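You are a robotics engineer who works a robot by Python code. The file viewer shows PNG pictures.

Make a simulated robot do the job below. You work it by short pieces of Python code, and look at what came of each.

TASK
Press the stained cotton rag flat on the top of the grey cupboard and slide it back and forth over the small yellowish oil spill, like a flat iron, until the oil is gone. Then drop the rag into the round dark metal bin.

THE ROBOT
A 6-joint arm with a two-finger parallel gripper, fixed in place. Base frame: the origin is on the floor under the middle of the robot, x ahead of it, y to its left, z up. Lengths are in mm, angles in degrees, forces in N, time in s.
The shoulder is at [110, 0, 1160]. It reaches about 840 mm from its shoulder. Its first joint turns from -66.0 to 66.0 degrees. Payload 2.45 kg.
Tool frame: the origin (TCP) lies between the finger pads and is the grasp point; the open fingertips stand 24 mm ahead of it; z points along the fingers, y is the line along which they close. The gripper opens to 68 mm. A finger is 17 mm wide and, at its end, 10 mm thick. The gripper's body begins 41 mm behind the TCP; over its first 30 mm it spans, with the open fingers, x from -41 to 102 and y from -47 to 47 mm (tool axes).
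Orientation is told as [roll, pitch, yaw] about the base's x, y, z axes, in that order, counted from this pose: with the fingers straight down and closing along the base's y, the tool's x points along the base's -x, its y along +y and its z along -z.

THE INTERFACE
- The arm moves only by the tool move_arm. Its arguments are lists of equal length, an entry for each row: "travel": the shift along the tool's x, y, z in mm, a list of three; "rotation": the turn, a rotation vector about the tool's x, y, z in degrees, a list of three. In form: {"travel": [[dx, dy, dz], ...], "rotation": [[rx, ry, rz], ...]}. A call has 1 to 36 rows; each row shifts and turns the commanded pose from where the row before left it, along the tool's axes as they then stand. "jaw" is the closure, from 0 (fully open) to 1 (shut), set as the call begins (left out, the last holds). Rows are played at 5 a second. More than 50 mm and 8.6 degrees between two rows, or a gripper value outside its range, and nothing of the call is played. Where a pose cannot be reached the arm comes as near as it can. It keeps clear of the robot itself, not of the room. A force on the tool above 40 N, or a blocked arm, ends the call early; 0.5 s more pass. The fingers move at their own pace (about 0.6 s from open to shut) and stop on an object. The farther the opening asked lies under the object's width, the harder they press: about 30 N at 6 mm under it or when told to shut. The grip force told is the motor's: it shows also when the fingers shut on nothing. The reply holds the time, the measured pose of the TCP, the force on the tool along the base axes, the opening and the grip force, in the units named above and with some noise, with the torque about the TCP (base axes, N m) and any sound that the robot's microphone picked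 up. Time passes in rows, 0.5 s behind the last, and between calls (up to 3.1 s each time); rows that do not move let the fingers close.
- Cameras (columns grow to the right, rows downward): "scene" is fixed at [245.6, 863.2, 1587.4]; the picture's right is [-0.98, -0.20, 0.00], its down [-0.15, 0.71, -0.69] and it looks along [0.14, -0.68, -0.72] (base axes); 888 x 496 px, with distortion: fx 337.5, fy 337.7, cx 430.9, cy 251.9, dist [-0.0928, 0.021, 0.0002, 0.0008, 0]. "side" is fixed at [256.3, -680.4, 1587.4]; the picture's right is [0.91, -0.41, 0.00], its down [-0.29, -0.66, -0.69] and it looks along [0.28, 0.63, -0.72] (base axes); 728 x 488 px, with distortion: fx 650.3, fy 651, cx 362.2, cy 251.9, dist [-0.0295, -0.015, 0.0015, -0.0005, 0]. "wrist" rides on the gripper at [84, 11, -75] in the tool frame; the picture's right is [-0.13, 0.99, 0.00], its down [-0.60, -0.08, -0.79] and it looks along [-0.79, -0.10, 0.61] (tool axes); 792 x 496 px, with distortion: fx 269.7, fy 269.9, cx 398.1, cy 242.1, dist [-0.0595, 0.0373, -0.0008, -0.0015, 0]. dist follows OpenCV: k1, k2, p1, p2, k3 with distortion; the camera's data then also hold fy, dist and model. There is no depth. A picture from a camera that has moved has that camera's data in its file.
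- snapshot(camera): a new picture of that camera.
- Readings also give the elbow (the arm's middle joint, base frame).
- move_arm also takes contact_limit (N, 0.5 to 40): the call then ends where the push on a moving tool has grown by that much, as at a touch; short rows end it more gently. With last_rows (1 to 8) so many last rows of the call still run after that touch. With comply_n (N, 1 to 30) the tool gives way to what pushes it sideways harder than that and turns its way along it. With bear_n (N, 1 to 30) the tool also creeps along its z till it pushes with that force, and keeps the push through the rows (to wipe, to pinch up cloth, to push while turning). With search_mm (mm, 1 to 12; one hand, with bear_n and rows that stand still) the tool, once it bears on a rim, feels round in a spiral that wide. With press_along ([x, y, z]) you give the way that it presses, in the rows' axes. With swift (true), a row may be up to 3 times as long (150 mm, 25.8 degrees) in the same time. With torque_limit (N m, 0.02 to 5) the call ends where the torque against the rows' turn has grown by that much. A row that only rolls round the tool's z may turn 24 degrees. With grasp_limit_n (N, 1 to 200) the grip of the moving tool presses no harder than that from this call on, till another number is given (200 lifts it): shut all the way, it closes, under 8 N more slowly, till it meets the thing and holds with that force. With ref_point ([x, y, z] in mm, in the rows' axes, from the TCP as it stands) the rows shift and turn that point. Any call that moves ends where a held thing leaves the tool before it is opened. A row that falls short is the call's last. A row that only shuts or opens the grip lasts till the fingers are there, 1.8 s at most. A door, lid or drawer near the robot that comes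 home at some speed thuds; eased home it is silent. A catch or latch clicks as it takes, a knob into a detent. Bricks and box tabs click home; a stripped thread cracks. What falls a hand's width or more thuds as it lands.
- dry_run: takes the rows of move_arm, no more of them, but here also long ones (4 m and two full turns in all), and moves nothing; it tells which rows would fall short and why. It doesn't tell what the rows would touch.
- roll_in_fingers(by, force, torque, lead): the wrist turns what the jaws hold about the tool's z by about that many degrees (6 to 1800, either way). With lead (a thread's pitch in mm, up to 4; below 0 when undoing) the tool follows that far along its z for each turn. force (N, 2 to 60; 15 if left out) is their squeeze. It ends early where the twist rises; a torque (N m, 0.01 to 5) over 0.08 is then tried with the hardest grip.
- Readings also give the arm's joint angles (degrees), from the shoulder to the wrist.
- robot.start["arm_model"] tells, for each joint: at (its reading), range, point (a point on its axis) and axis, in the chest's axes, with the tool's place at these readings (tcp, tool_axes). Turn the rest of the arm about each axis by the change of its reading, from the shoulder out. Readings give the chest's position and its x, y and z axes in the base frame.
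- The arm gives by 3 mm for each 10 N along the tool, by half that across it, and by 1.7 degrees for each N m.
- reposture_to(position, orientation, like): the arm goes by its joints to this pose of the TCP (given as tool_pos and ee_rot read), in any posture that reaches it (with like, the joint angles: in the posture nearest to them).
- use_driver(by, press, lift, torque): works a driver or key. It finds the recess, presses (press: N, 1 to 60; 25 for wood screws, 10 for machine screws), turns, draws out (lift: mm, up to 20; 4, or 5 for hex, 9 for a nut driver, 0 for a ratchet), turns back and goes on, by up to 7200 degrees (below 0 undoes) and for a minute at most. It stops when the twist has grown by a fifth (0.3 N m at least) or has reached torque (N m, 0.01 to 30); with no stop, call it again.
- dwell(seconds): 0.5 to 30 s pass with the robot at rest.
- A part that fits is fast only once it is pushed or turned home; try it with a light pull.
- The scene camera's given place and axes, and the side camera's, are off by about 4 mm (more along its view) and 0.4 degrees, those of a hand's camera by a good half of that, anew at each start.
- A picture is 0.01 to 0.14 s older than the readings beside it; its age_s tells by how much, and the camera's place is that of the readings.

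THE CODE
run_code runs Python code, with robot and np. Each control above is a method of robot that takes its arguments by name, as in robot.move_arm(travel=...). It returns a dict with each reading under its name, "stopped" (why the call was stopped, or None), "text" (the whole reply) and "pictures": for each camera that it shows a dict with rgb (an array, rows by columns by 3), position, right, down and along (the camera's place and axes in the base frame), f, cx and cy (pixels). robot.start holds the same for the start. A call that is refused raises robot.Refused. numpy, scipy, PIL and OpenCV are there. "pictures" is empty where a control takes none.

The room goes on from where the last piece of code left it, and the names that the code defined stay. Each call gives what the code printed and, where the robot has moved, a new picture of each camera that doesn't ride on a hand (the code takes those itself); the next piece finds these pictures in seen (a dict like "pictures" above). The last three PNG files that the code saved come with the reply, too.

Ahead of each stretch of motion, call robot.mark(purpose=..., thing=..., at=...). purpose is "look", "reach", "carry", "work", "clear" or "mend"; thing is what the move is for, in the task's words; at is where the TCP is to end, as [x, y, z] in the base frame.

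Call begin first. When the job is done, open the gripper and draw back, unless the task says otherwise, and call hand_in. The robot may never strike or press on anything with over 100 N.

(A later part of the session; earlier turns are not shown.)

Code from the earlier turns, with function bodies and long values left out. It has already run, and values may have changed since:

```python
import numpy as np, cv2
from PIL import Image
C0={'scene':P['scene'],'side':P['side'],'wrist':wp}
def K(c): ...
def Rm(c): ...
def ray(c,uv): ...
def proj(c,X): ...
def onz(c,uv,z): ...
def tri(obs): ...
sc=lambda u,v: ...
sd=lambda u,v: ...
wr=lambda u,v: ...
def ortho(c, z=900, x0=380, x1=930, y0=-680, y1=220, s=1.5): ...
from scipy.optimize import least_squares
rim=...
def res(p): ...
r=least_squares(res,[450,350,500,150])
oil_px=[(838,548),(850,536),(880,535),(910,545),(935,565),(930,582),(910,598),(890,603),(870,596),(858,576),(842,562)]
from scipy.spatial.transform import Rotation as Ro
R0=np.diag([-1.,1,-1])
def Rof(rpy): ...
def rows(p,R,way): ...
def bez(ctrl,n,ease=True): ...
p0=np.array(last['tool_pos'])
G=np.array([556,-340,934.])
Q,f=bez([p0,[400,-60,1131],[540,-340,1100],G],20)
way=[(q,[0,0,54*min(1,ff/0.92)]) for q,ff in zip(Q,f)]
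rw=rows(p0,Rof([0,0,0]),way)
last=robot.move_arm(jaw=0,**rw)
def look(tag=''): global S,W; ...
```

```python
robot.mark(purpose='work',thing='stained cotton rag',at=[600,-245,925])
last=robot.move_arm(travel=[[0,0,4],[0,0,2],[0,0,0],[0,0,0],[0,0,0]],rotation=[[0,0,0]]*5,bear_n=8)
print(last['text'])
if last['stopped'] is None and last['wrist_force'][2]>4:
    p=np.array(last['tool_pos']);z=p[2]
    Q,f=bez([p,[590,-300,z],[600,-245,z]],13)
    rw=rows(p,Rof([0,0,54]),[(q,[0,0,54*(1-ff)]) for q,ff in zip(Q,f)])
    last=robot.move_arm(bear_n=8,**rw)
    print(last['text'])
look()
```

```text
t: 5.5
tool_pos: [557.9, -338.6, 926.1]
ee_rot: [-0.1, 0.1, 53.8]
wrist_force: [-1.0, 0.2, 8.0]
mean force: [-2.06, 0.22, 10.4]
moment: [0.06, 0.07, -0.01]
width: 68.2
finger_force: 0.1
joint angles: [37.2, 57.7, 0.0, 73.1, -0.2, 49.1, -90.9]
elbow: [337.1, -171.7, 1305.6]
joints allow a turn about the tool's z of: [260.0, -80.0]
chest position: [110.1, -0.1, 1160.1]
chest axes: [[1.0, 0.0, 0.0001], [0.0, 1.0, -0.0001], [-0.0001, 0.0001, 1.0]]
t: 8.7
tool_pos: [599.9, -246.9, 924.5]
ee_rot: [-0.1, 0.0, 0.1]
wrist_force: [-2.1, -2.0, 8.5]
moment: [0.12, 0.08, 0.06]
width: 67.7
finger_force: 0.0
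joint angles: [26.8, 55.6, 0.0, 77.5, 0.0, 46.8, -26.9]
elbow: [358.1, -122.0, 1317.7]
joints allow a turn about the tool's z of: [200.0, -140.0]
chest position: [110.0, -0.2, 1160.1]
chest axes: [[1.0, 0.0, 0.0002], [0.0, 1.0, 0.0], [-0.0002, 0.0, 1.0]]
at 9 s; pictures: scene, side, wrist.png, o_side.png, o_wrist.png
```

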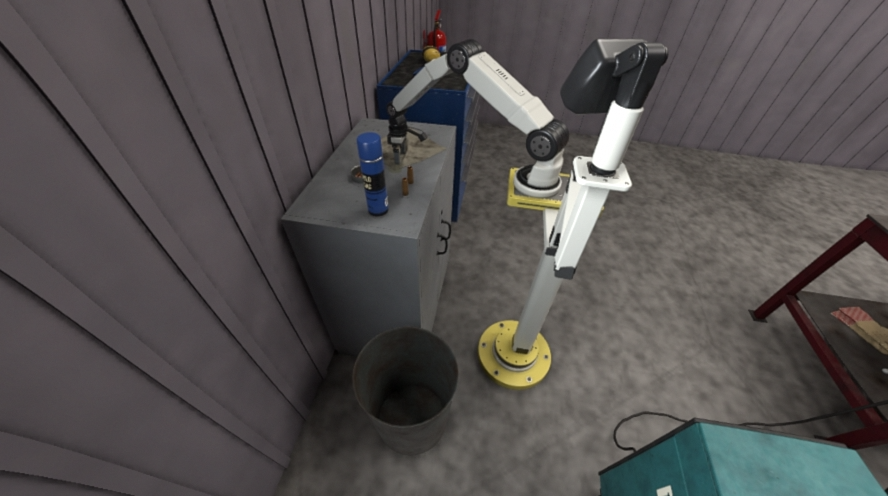

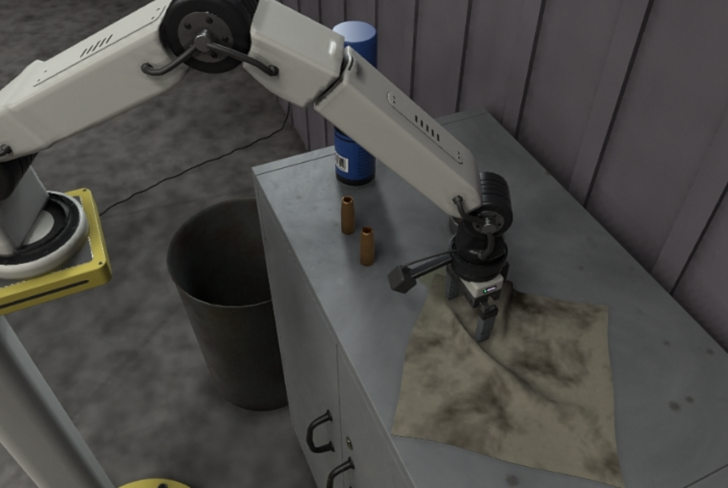

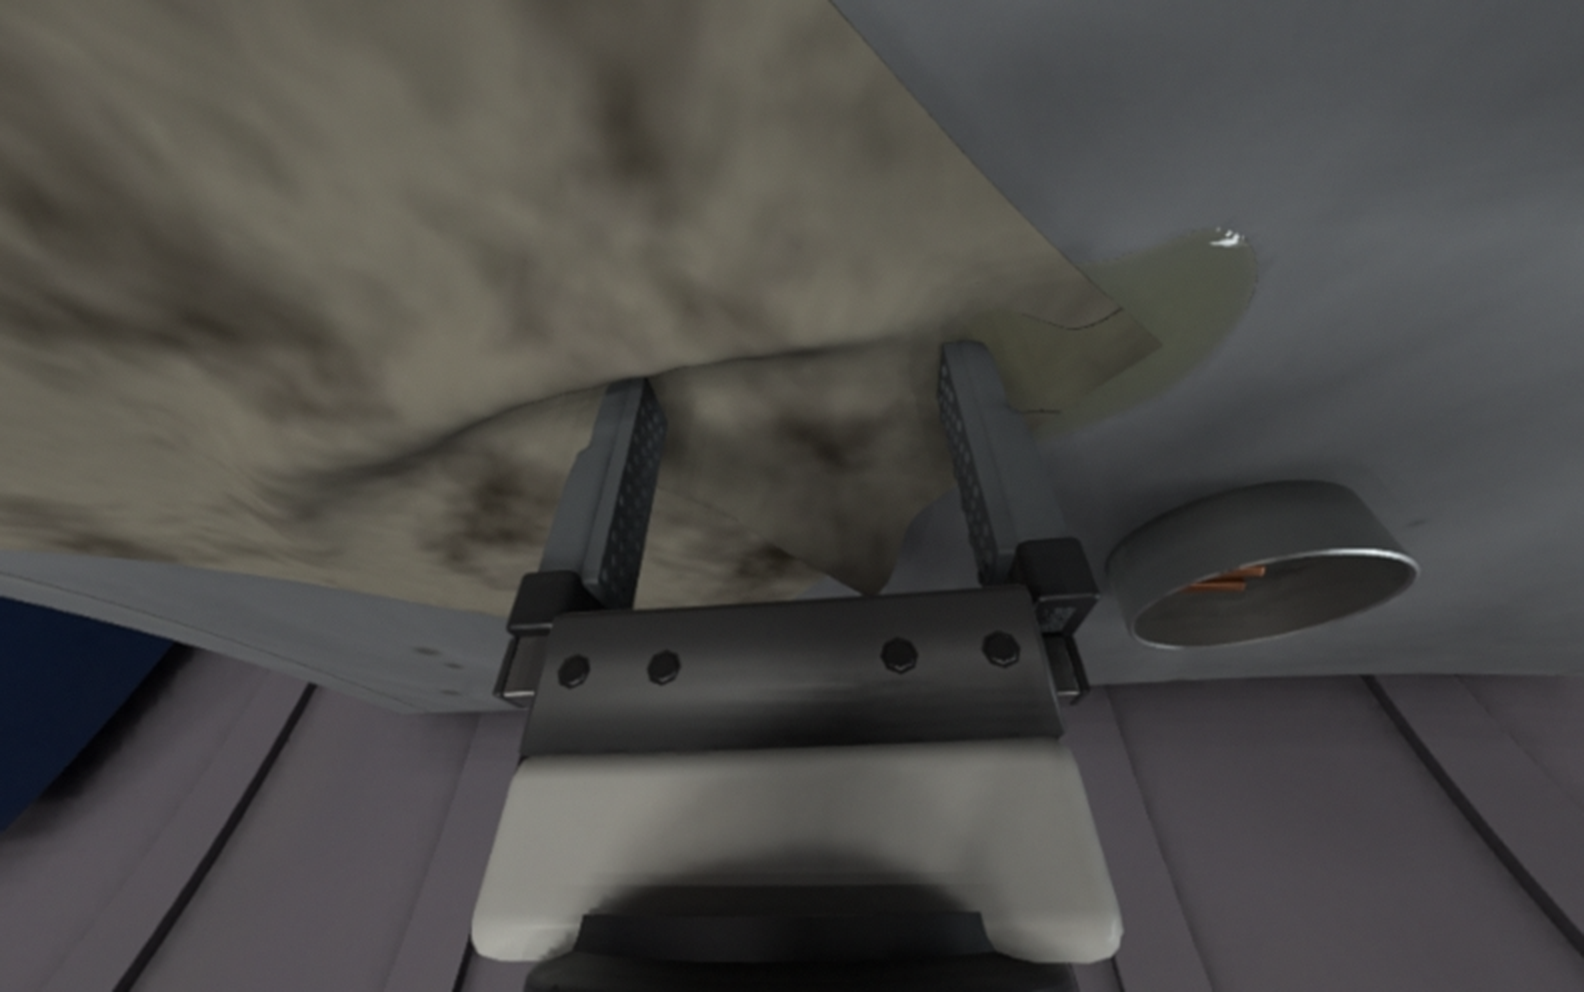

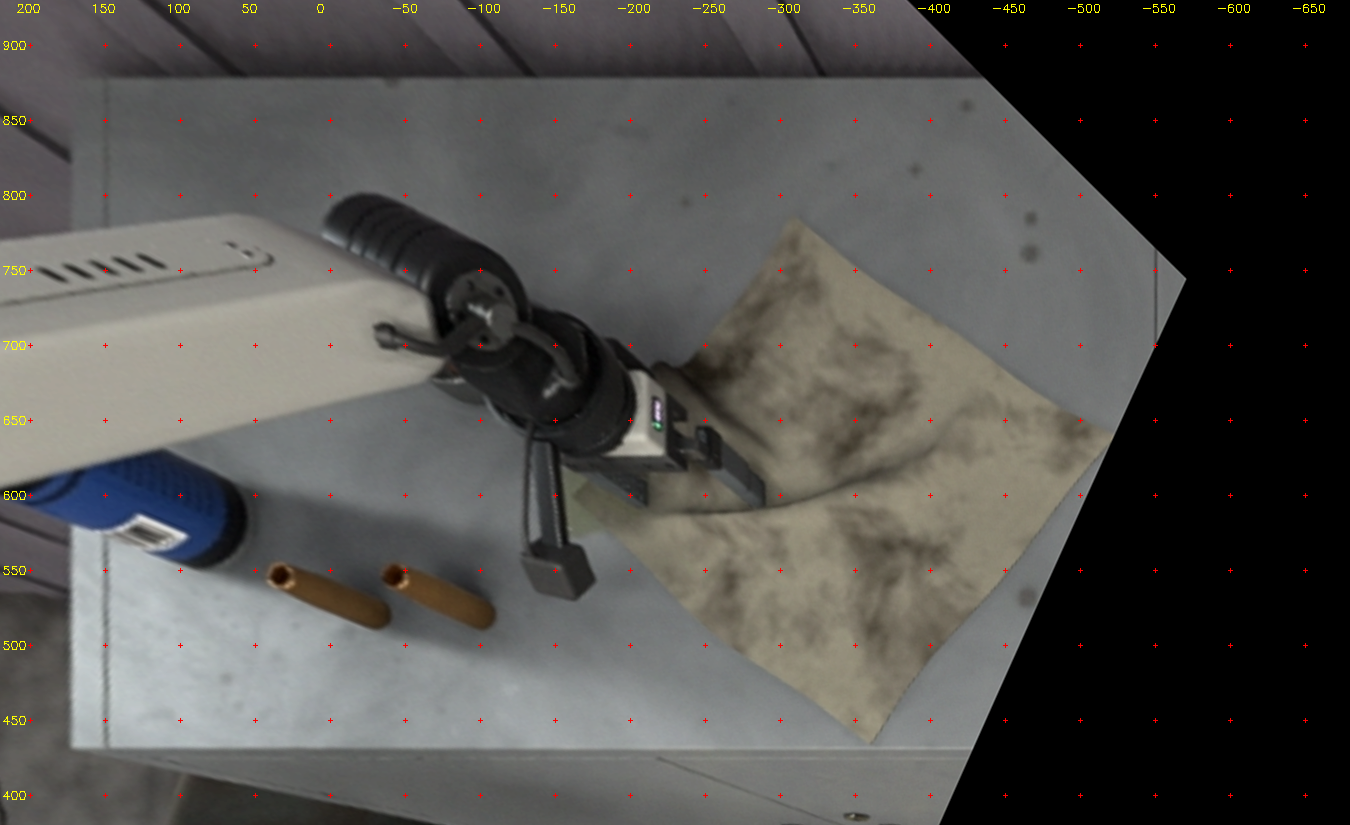

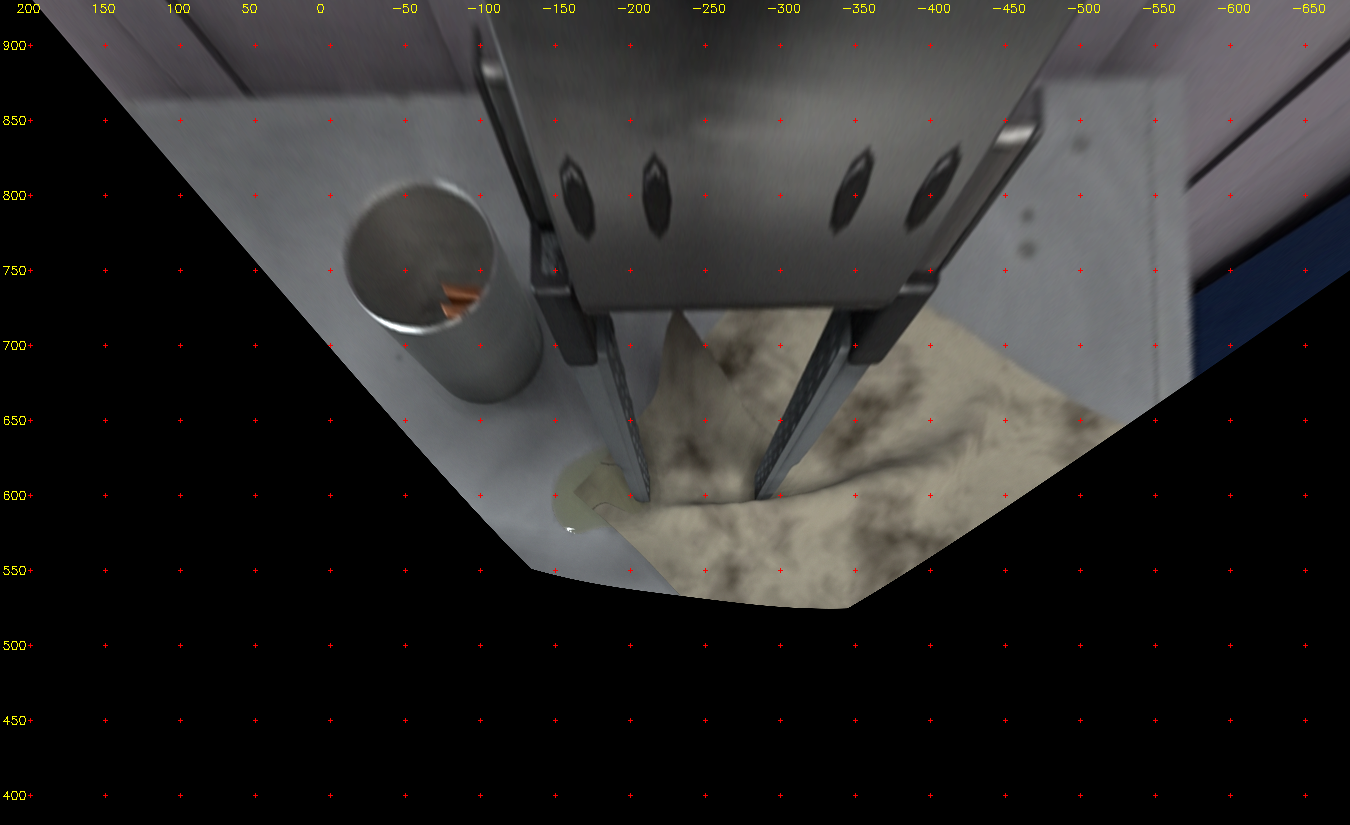

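```python
def strokes(p,ends,n=5):
    way=[];a=np.array(p[:2],float)
    for e in ends:
        e=np.array(e,float)
        for k in range(1,n+1):
            s=(1-np.cos(np.pi*k/n))/2
            way.append(([*(a+(e-a)*s),p[2]],[0,0,0]))
        a=e
    return way
p=np.array(last['tool_pos'])
robot.mark(purpose='work',thing='oil spill, with the rag',at=[612,-270,924])
rw=rows(p,Rof([0,0,0]),strokes(p,[(598,-178),(584,-260),(582,-180),(612,-270)]))
last=robot.move_arm(bear_n=8,**rw)
print(last['text'])
look()
```

```text
t: 13.1
tool_pos: [611.1, -267.5, 925.0]
ee_rot: [0.0, 0.0, 0.1]
wrist_force: [-1.3, 1.9, 8.0]
moment: [0.11, 0.05, 0.03]
width: 67.9
finger_force: 0.0
joint angles: [28.1, 58.9, 0.0, 70.8, 0.0, 50.2, -28.3]
elbow: [362.4, -136.0, 1300.0]
joints allow a turn about the tool's z of: [200.0, -140.0]
chest position: [110.0, -0.1, 1160.1]
chest axes: [[1.0, 0.0, 0.0001], [0.0, 1.0, -0.0001], [-0.0001, 0.0001, 1.0]]
at 13 s; pictures: scene, side, wrist.png, o_side.png, o_wrist.png
```

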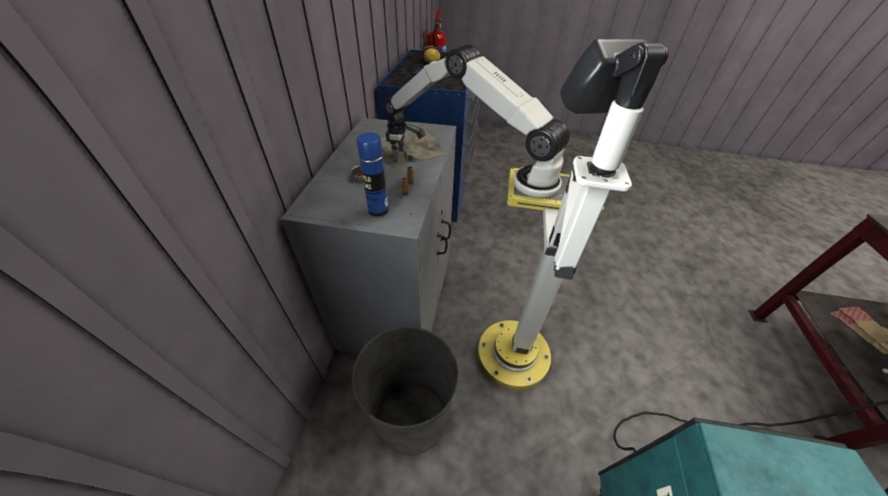

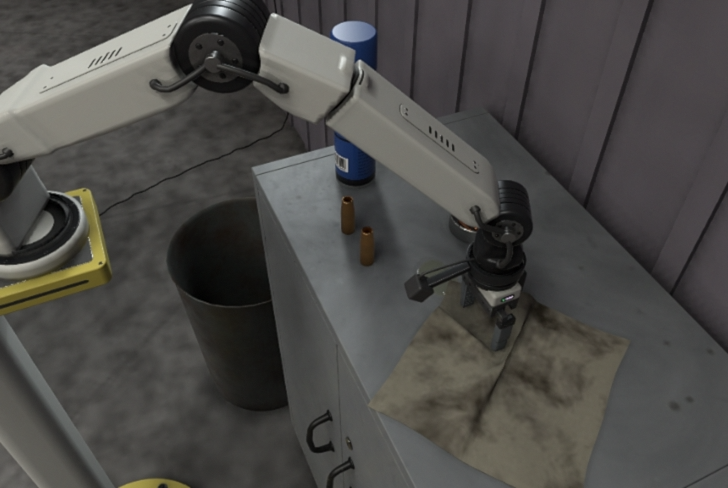

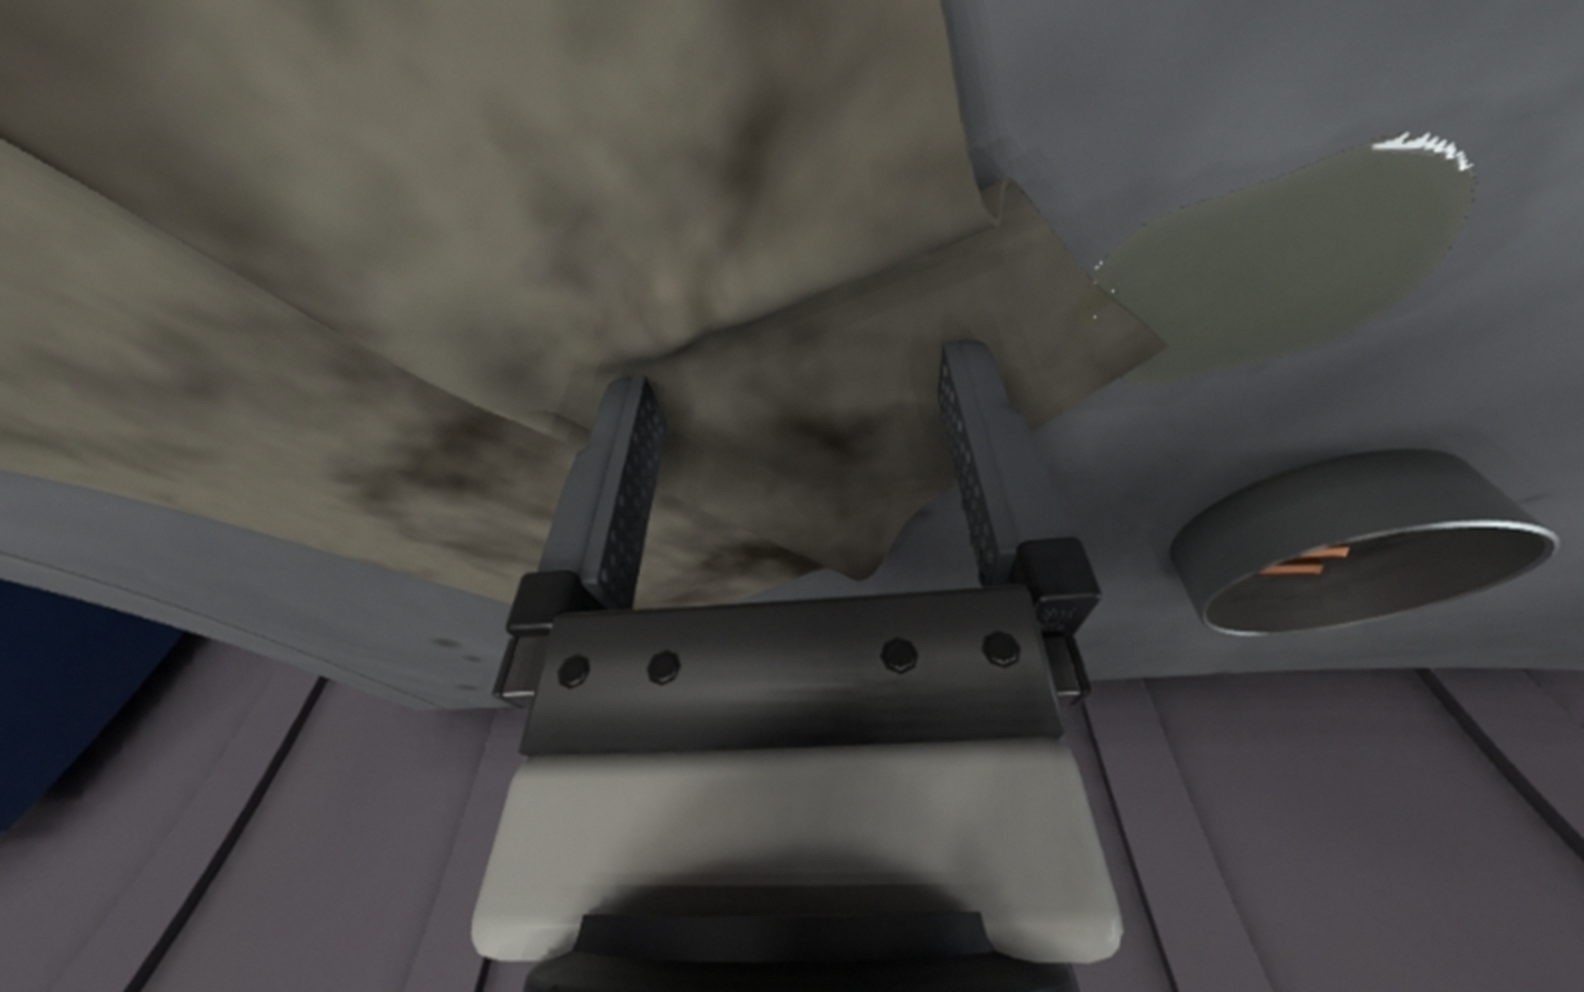

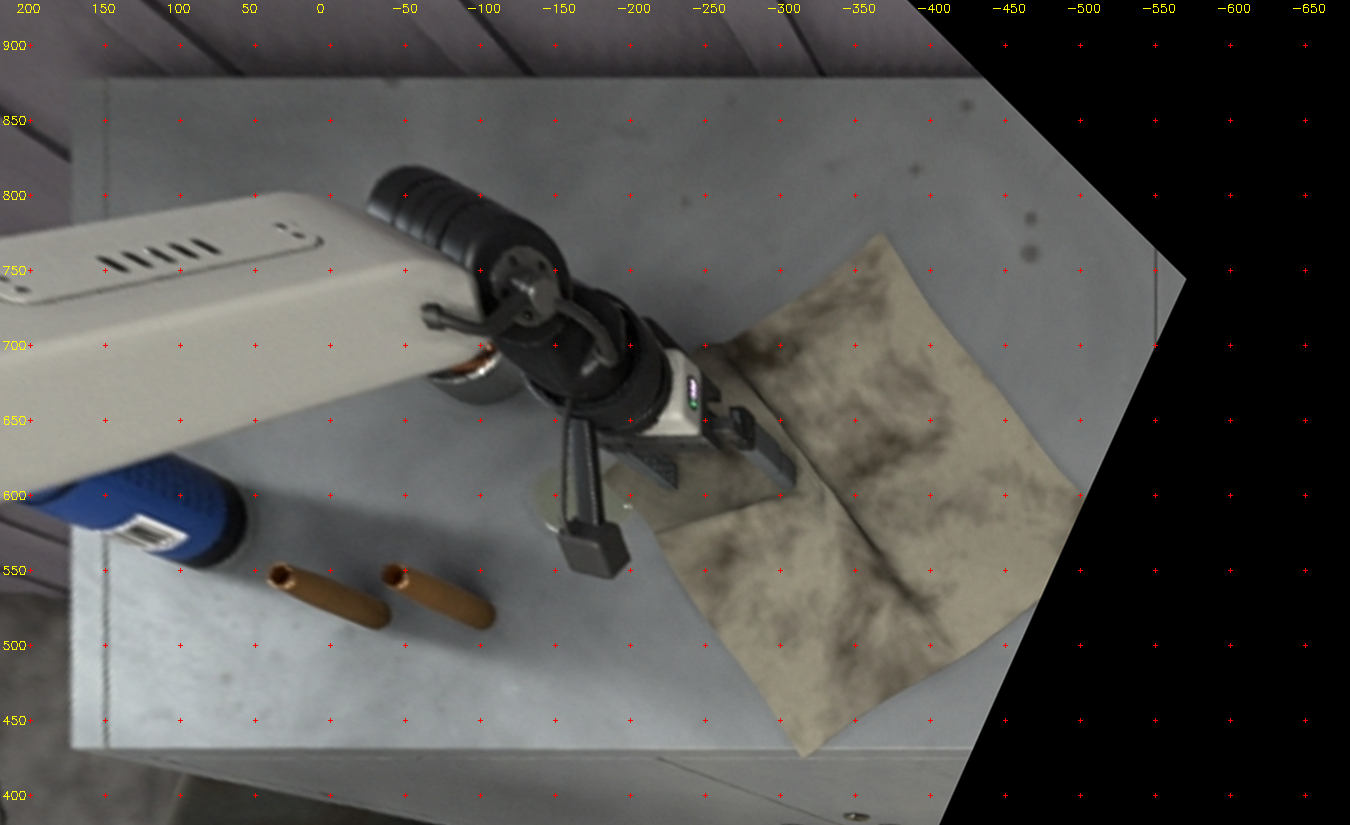

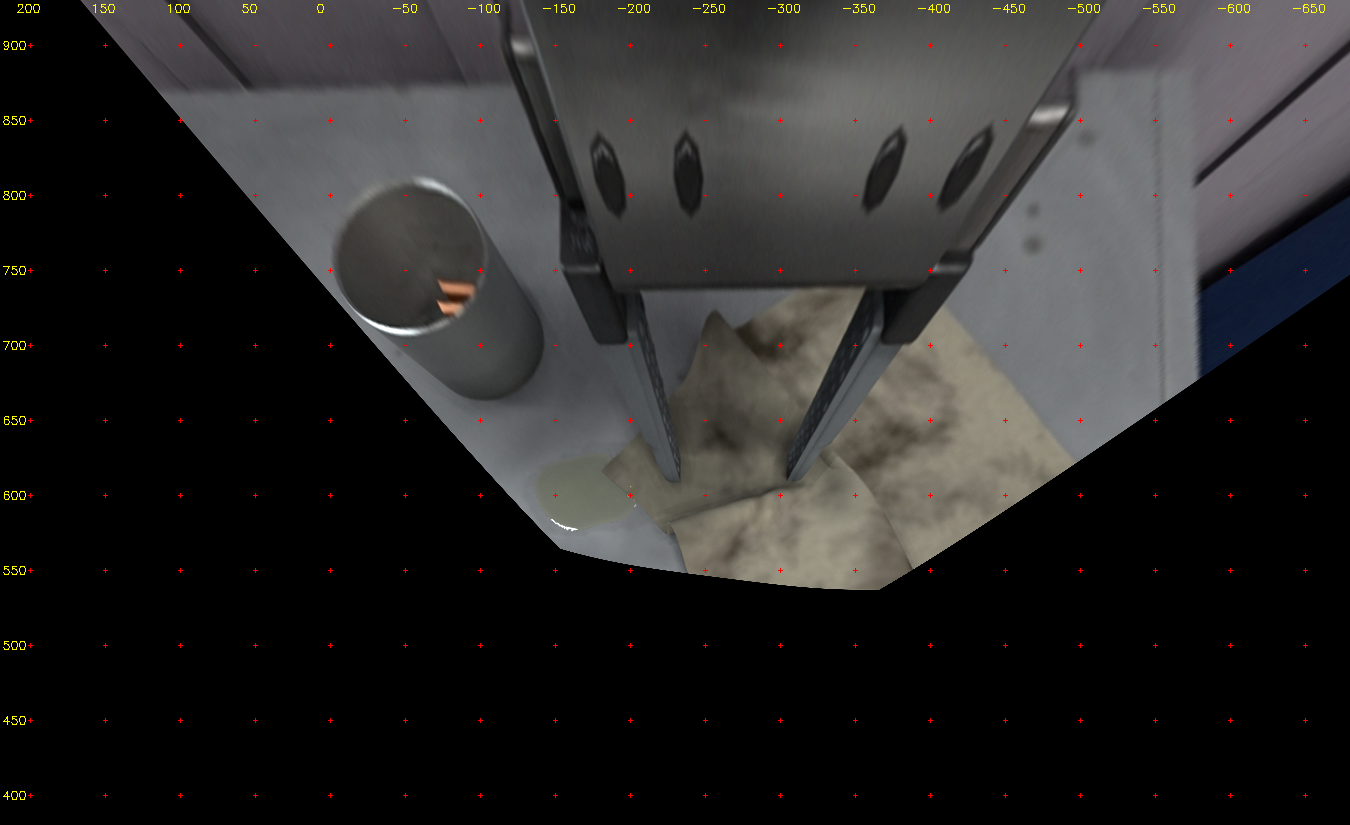

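```python
W1=W
p=np.array(last['tool_pos'])
robot.mark(purpose='work',thing='oil spill, with the rag',at=[600,-280,924])
way=strokes(p,[(606,-172),(604,-245),(596,-166),(590,-245),(588,-166)])
way+=strokes(way[-1][0],[(600,-280)],n=7)
rw=rows(p,Rof([0,0,0]),way)
last=robot.move_arm(bear_n=10,**rw)
print(last['text'])
look()
```

```text
t: 20.0
tool_pos: [601.6, -281.4, 925.5]
ee_rot: [0.0, -0.1, 0.1]
wrist_force: [-0.7, 2.9, 9.8]
moment: [0.13, -0.01, -0.01]
width: 67.9
finger_force: 0.1
joint angles: [29.8, 58.3, 0.0, 72.0, 0.1, 49.6, -29.9]
elbow: [354.2, -141.7, 1303.0]
joints allow a turn about the tool's z of: [200.0, -140.0]
chest position: [110.1, -0.1, 1160.1]
chest axes: [[1.0, 0.0, 0.0001], [0.0, 1.0, -0.0001], [-0.0001, 0.0001, 1.0]]
at 20 s; pictures: scene, side, wrist.png, o_side.png, o_wrist.png
```

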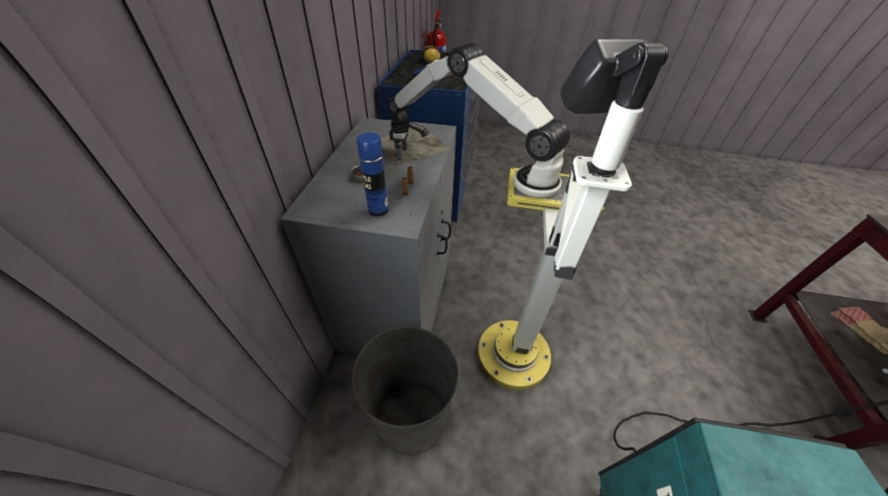

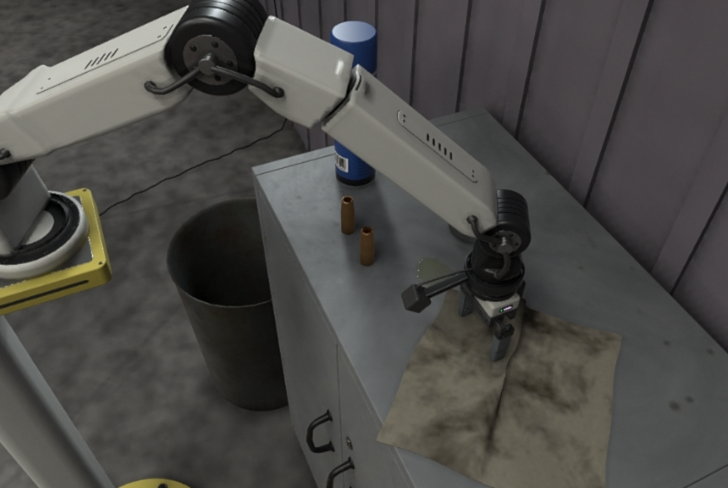

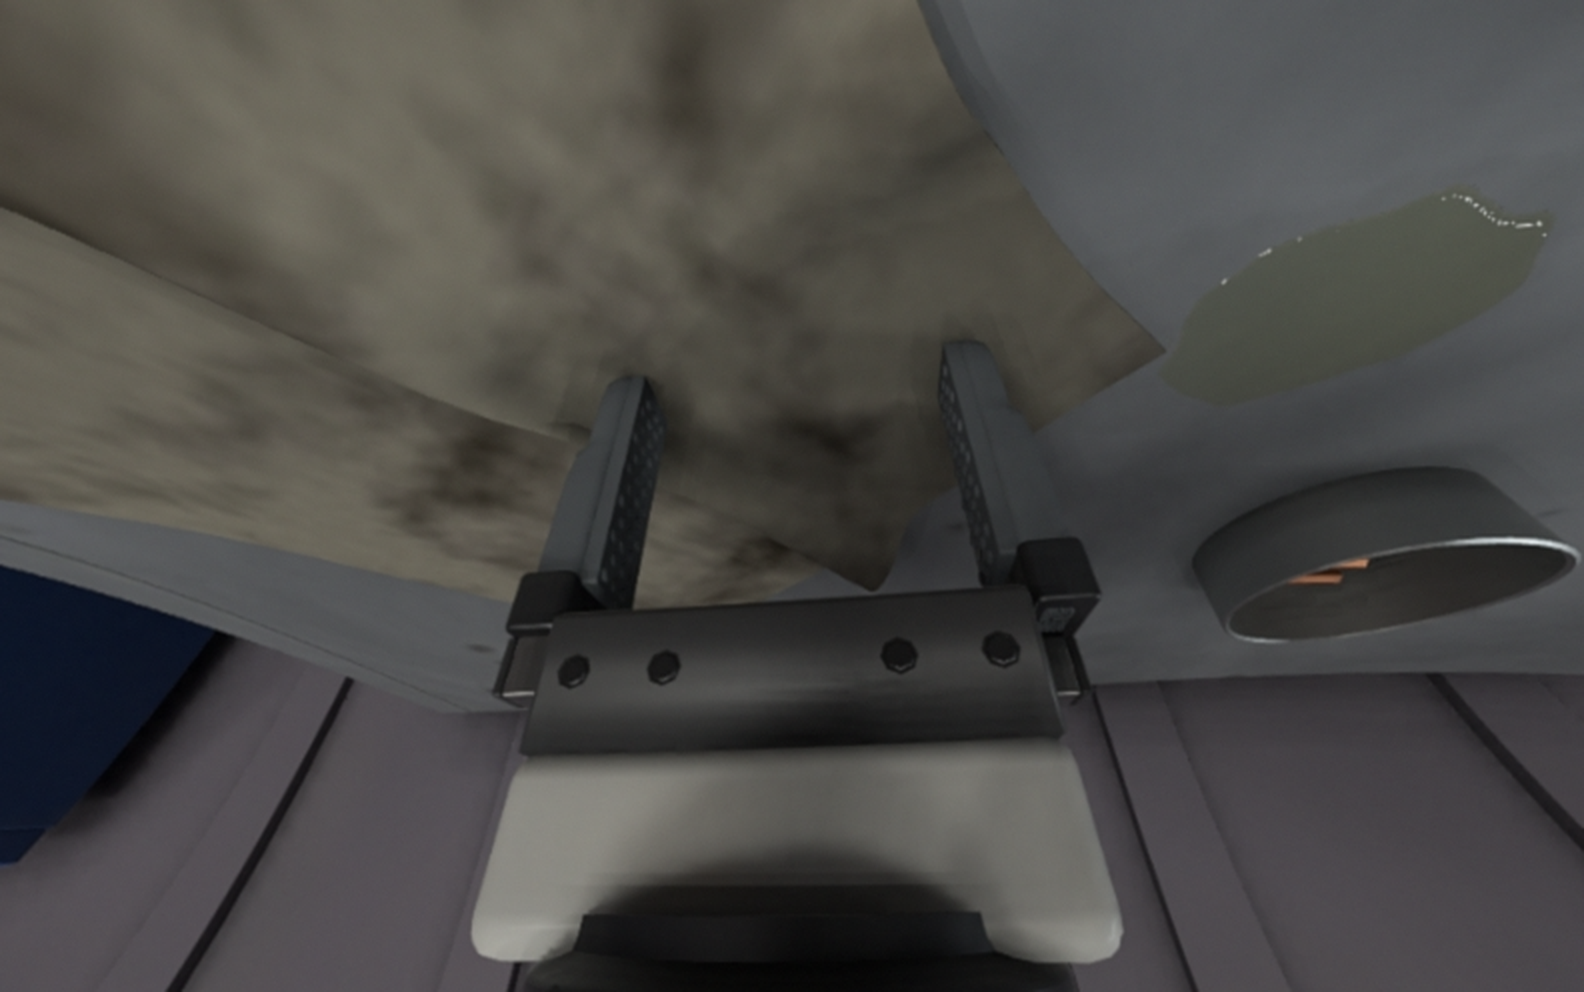

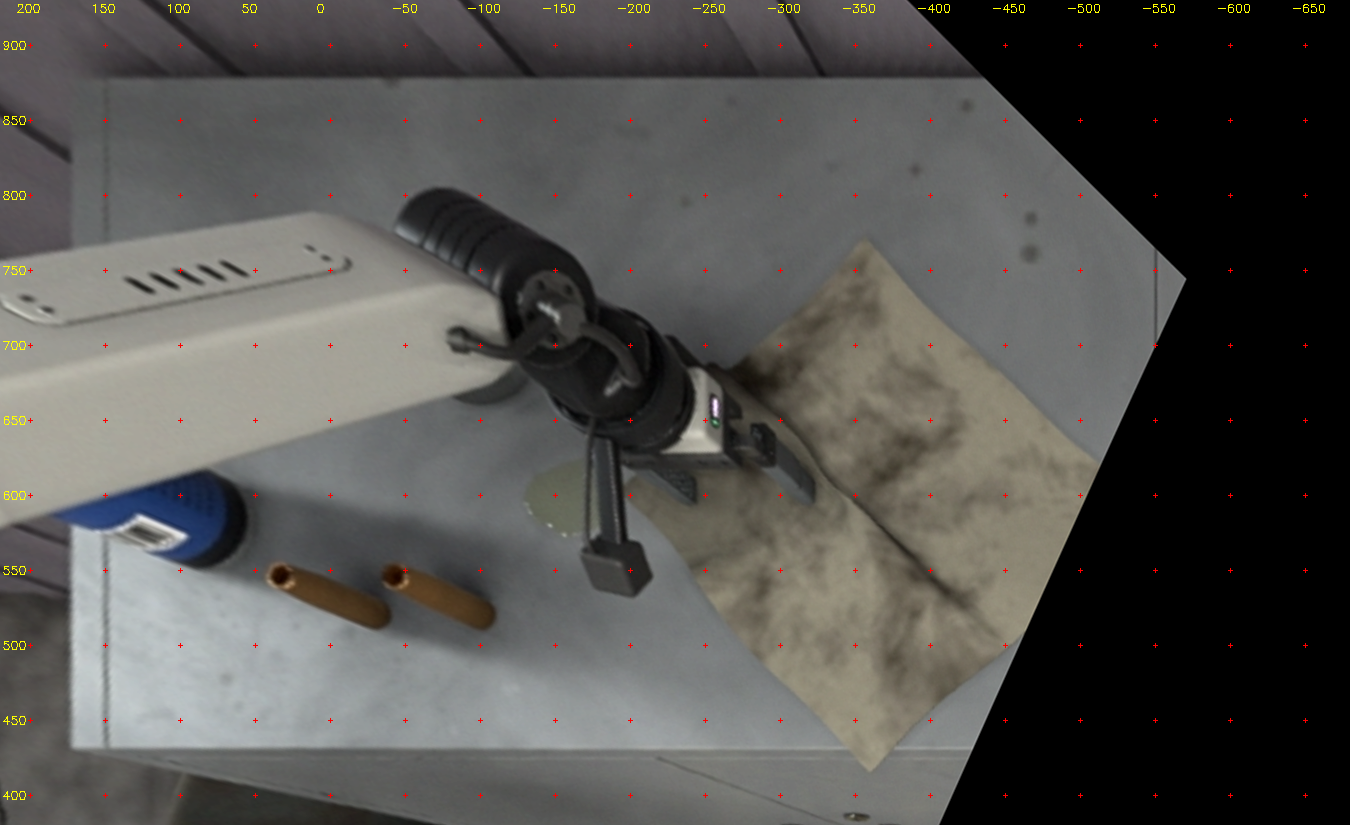

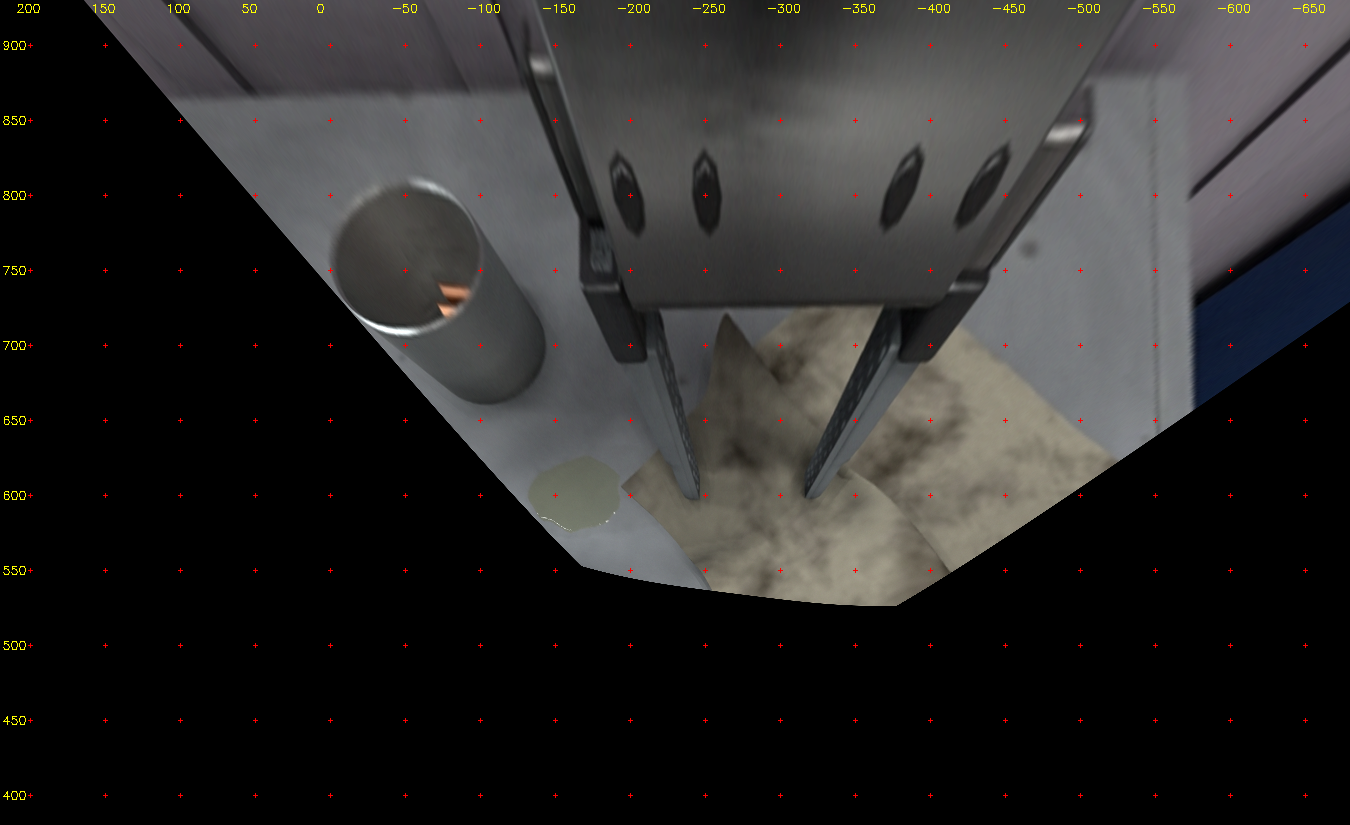

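```python
W2=W;S2=S
def orth(c,x0,x1,y0,y1,s=4,z=900.5):
    xs=np.arange(x1,x0,-1/s);ys=np.arange(y1,y0,-1/s)
    X,Y=np.meshgrid(xs,ys,indexing='ij')
    Wd=np.stack([X.ravel(),Y.ravel(),np.full(X.size,z)],1)
    Yc=(Wd-c['position'])@Rm(c).T
    xn=Yc[:,0]/Yc[:,2];yn=Yc[:,1]/Yc[:,2];r2=xn*xn+yn*yn;k1,k2,p1,p2,k3=c['dist']
    g=1+k1*r2+k2*r2**2+k3*r2**3
    u=c['f']*(xn*g+2*p1*xn*yn+p2*(r2+2*xn*xn))+c['cx'];v=c['fy']*(yn*g+p1*(r2+2*yn*yn)+2*p2*xn*yn)+c['cy']
    return cv2.remap(c['rgb'],u.reshape(X.shape).astype('f4'),v.reshape(X.shape).astype('f4'),cv2.INTER_LINEAR)
box=(550,660,-240,-110)
ims=[orth(c,*box,s=3.5) for c in [C0['side'],S2,W1,W2]]
def yel(im):
    f=cv2.GaussianBlur(im.astype('f4'),(0,0),2)+1
    return ((f[...,0]+f[...,1])/2/f[...,2])
top=np.hstack([np.clip(i*1.8,0,255).astype('u1') for i in ims])
bot=np.hstack([cv2.applyColorMap(np.clip((yel(i)-0.9)/0.5*255,0,255).astype('u1'),cv2.COLORMAP_JET)[...,::-1] for i in ims])
Image.fromarray(np.vstack([top,bot])).save('cmp.png')
for i in ims:
    y=yel(i);print(np.round(y[int(60*3.5),::20]*100))
Image.fromarray(np.clip(cv2.resize(S2['rgb'][220:488,350:650],None,fx=4,fy=4,interpolation=cv2.INTER_CUBIC)*1.6,0,255).astype('u1')).save('sidez.png')
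```

```text
[ 98.  98.  98.  98.  98. 100.  98. 107. 118. 120. 123. 122. 122. 123.
 122. 123. 120. 117. 110.  99.  98.  98.  98.]
[ 99.  98.  98.  99. 111. 114. 115. 114. 114. 114. 111. 109. 104.  96.
 100. 113. 116. 117. 116. 117. 113. 100.  99.]
[100. 100.  96.  96.  96. 105. 109. 111. 111. 112. 111. 111. 111. 111.
 110. 110. 123. 114. 114. 114. 114. 114. 114.]
[100. 100.  96.  96. 104. 112. 112. 112. 111. 112. 111. 110. 110. 110.
 109.  97. 111. 112. 115. 115. 114. 113. 104.]
at 20 s; pictures: cmp.png, sidez.png
```

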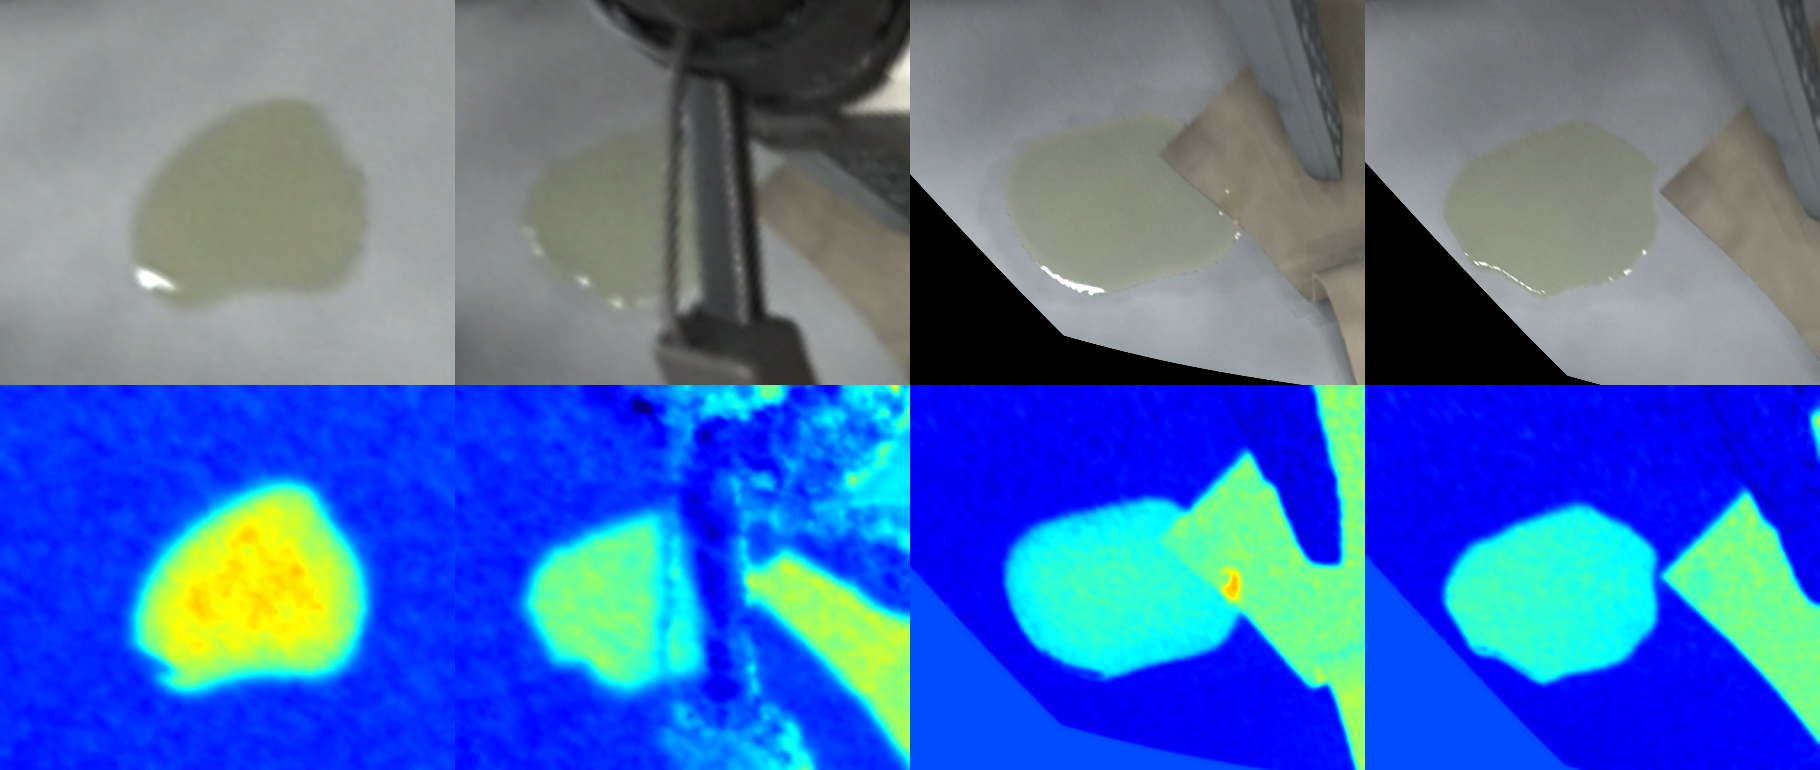

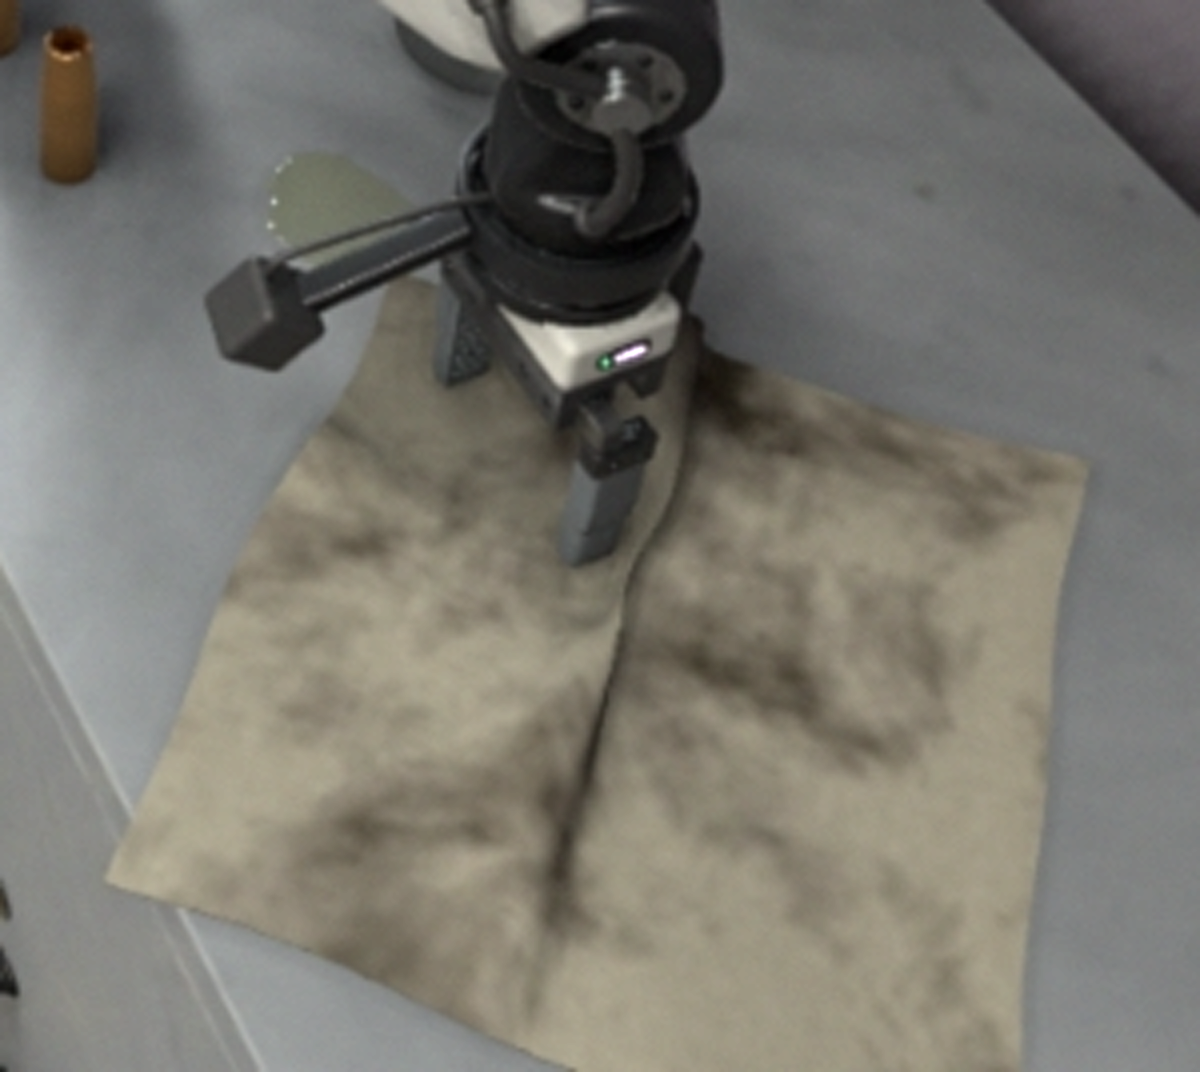

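```python
# rag in side view now against the start, aligned on the leading corner
a=orth(C0['side'],440,800,-560,-240,s=2)
def ragframe(c,apex,ang,s=3,z=901):
    u=np.arange(-20,220,1/s);v=np.arange(-140,140,1/s)
    U,V=np.meshgrid(u,v,indexing='ij')
    d=np.array([np.cos(np.radians(ang)),np.sin(np.radians(ang))]);n=np.array([-d[1],d[0]])
    Wd=np.stack([apex[0]+U*d[0]+V*n[0],apex[1]+U*d[1]+V*n[1],np.full(U.shape,z)],-1).reshape(-1,3)
    Yc=(Wd-c['position'])@Rm(c).T
    xn=Yc[:,0]/Yc[:,2];yn=Yc[:,1]/Yc[:,2];r2=xn*xn+yn*yn;k1,k2,p1,p2,k3=c['dist']
    g=1+k1*r2+k2*r2**2+k3*r2**3
    uu=c['f']*(xn*g+2*p1*xn*yn+p2*(r2+2*xn*xn))+c['cx'];vv=c['fy']*(yn*g+p1*(r2+2*yn*yn)+2*p2*xn*yn)+c['cy']
    return cv2.remap(c['rgb'],uu.reshape(U.shape).astype('f4'),vv.reshape(U.shape).astype('f4'),cv2.INTER_LINEAR)
A=ragframe(C0['side'],(490,-289),-36);B=ragframe(S2,(604,-195),-90)
Image.fromarray(np.clip(np.hstack([A,B])*1.6,0,255).astype('u1')).save('cmp.png')
for nm,c in [('W1',W1),('W2',W2)]:
    im=c['rgb'].astype(float)
    print(nm,[ (k,im[v//2-4:v//2+5,u//2-4:u//2+5].mean((0,1)).round(0)) for k,(u,v) in dict(tip=(1100,345),fr=(1030,300),mid=(850,340),rear=(700,380),far=(500,100),table=(1200,100),oil=(1330,280)).items()])
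Image.fromarray(np.clip(np.vstack([cv2.resize(c['rgb'][40:260,500:792],None,fx=4,fy=4,interpolation=cv2.INTER_CUBIC) for c in (W1,W2)])*2.2-40,0,255).astype('u1')).save('wz.png')
```

```text
W1 [('tip', array([73., 70., 63.])), ('fr', array([73., 71., 63.])), ('mid', array([67., 65., 57.])), ('rear', array([76., 74., 65.])), ('far', array([105., 101.,  90.])), ('table', array([89., 91., 94.])), ('oil', array([78., 81., 72.]))]
W2 [('tip', array([76., 73., 65.])), ('fr', array([77., 75., 67.])), ('mid', array([73., 70., 62.])), ('rear', array([78., 75., 66.])), ('far', array([105., 101.,  90.])), ('table', array([88., 91., 93.])), ('oil', array([80., 83., 73.]))]
at 20 s; pictures: cmp.png, wz.png
```

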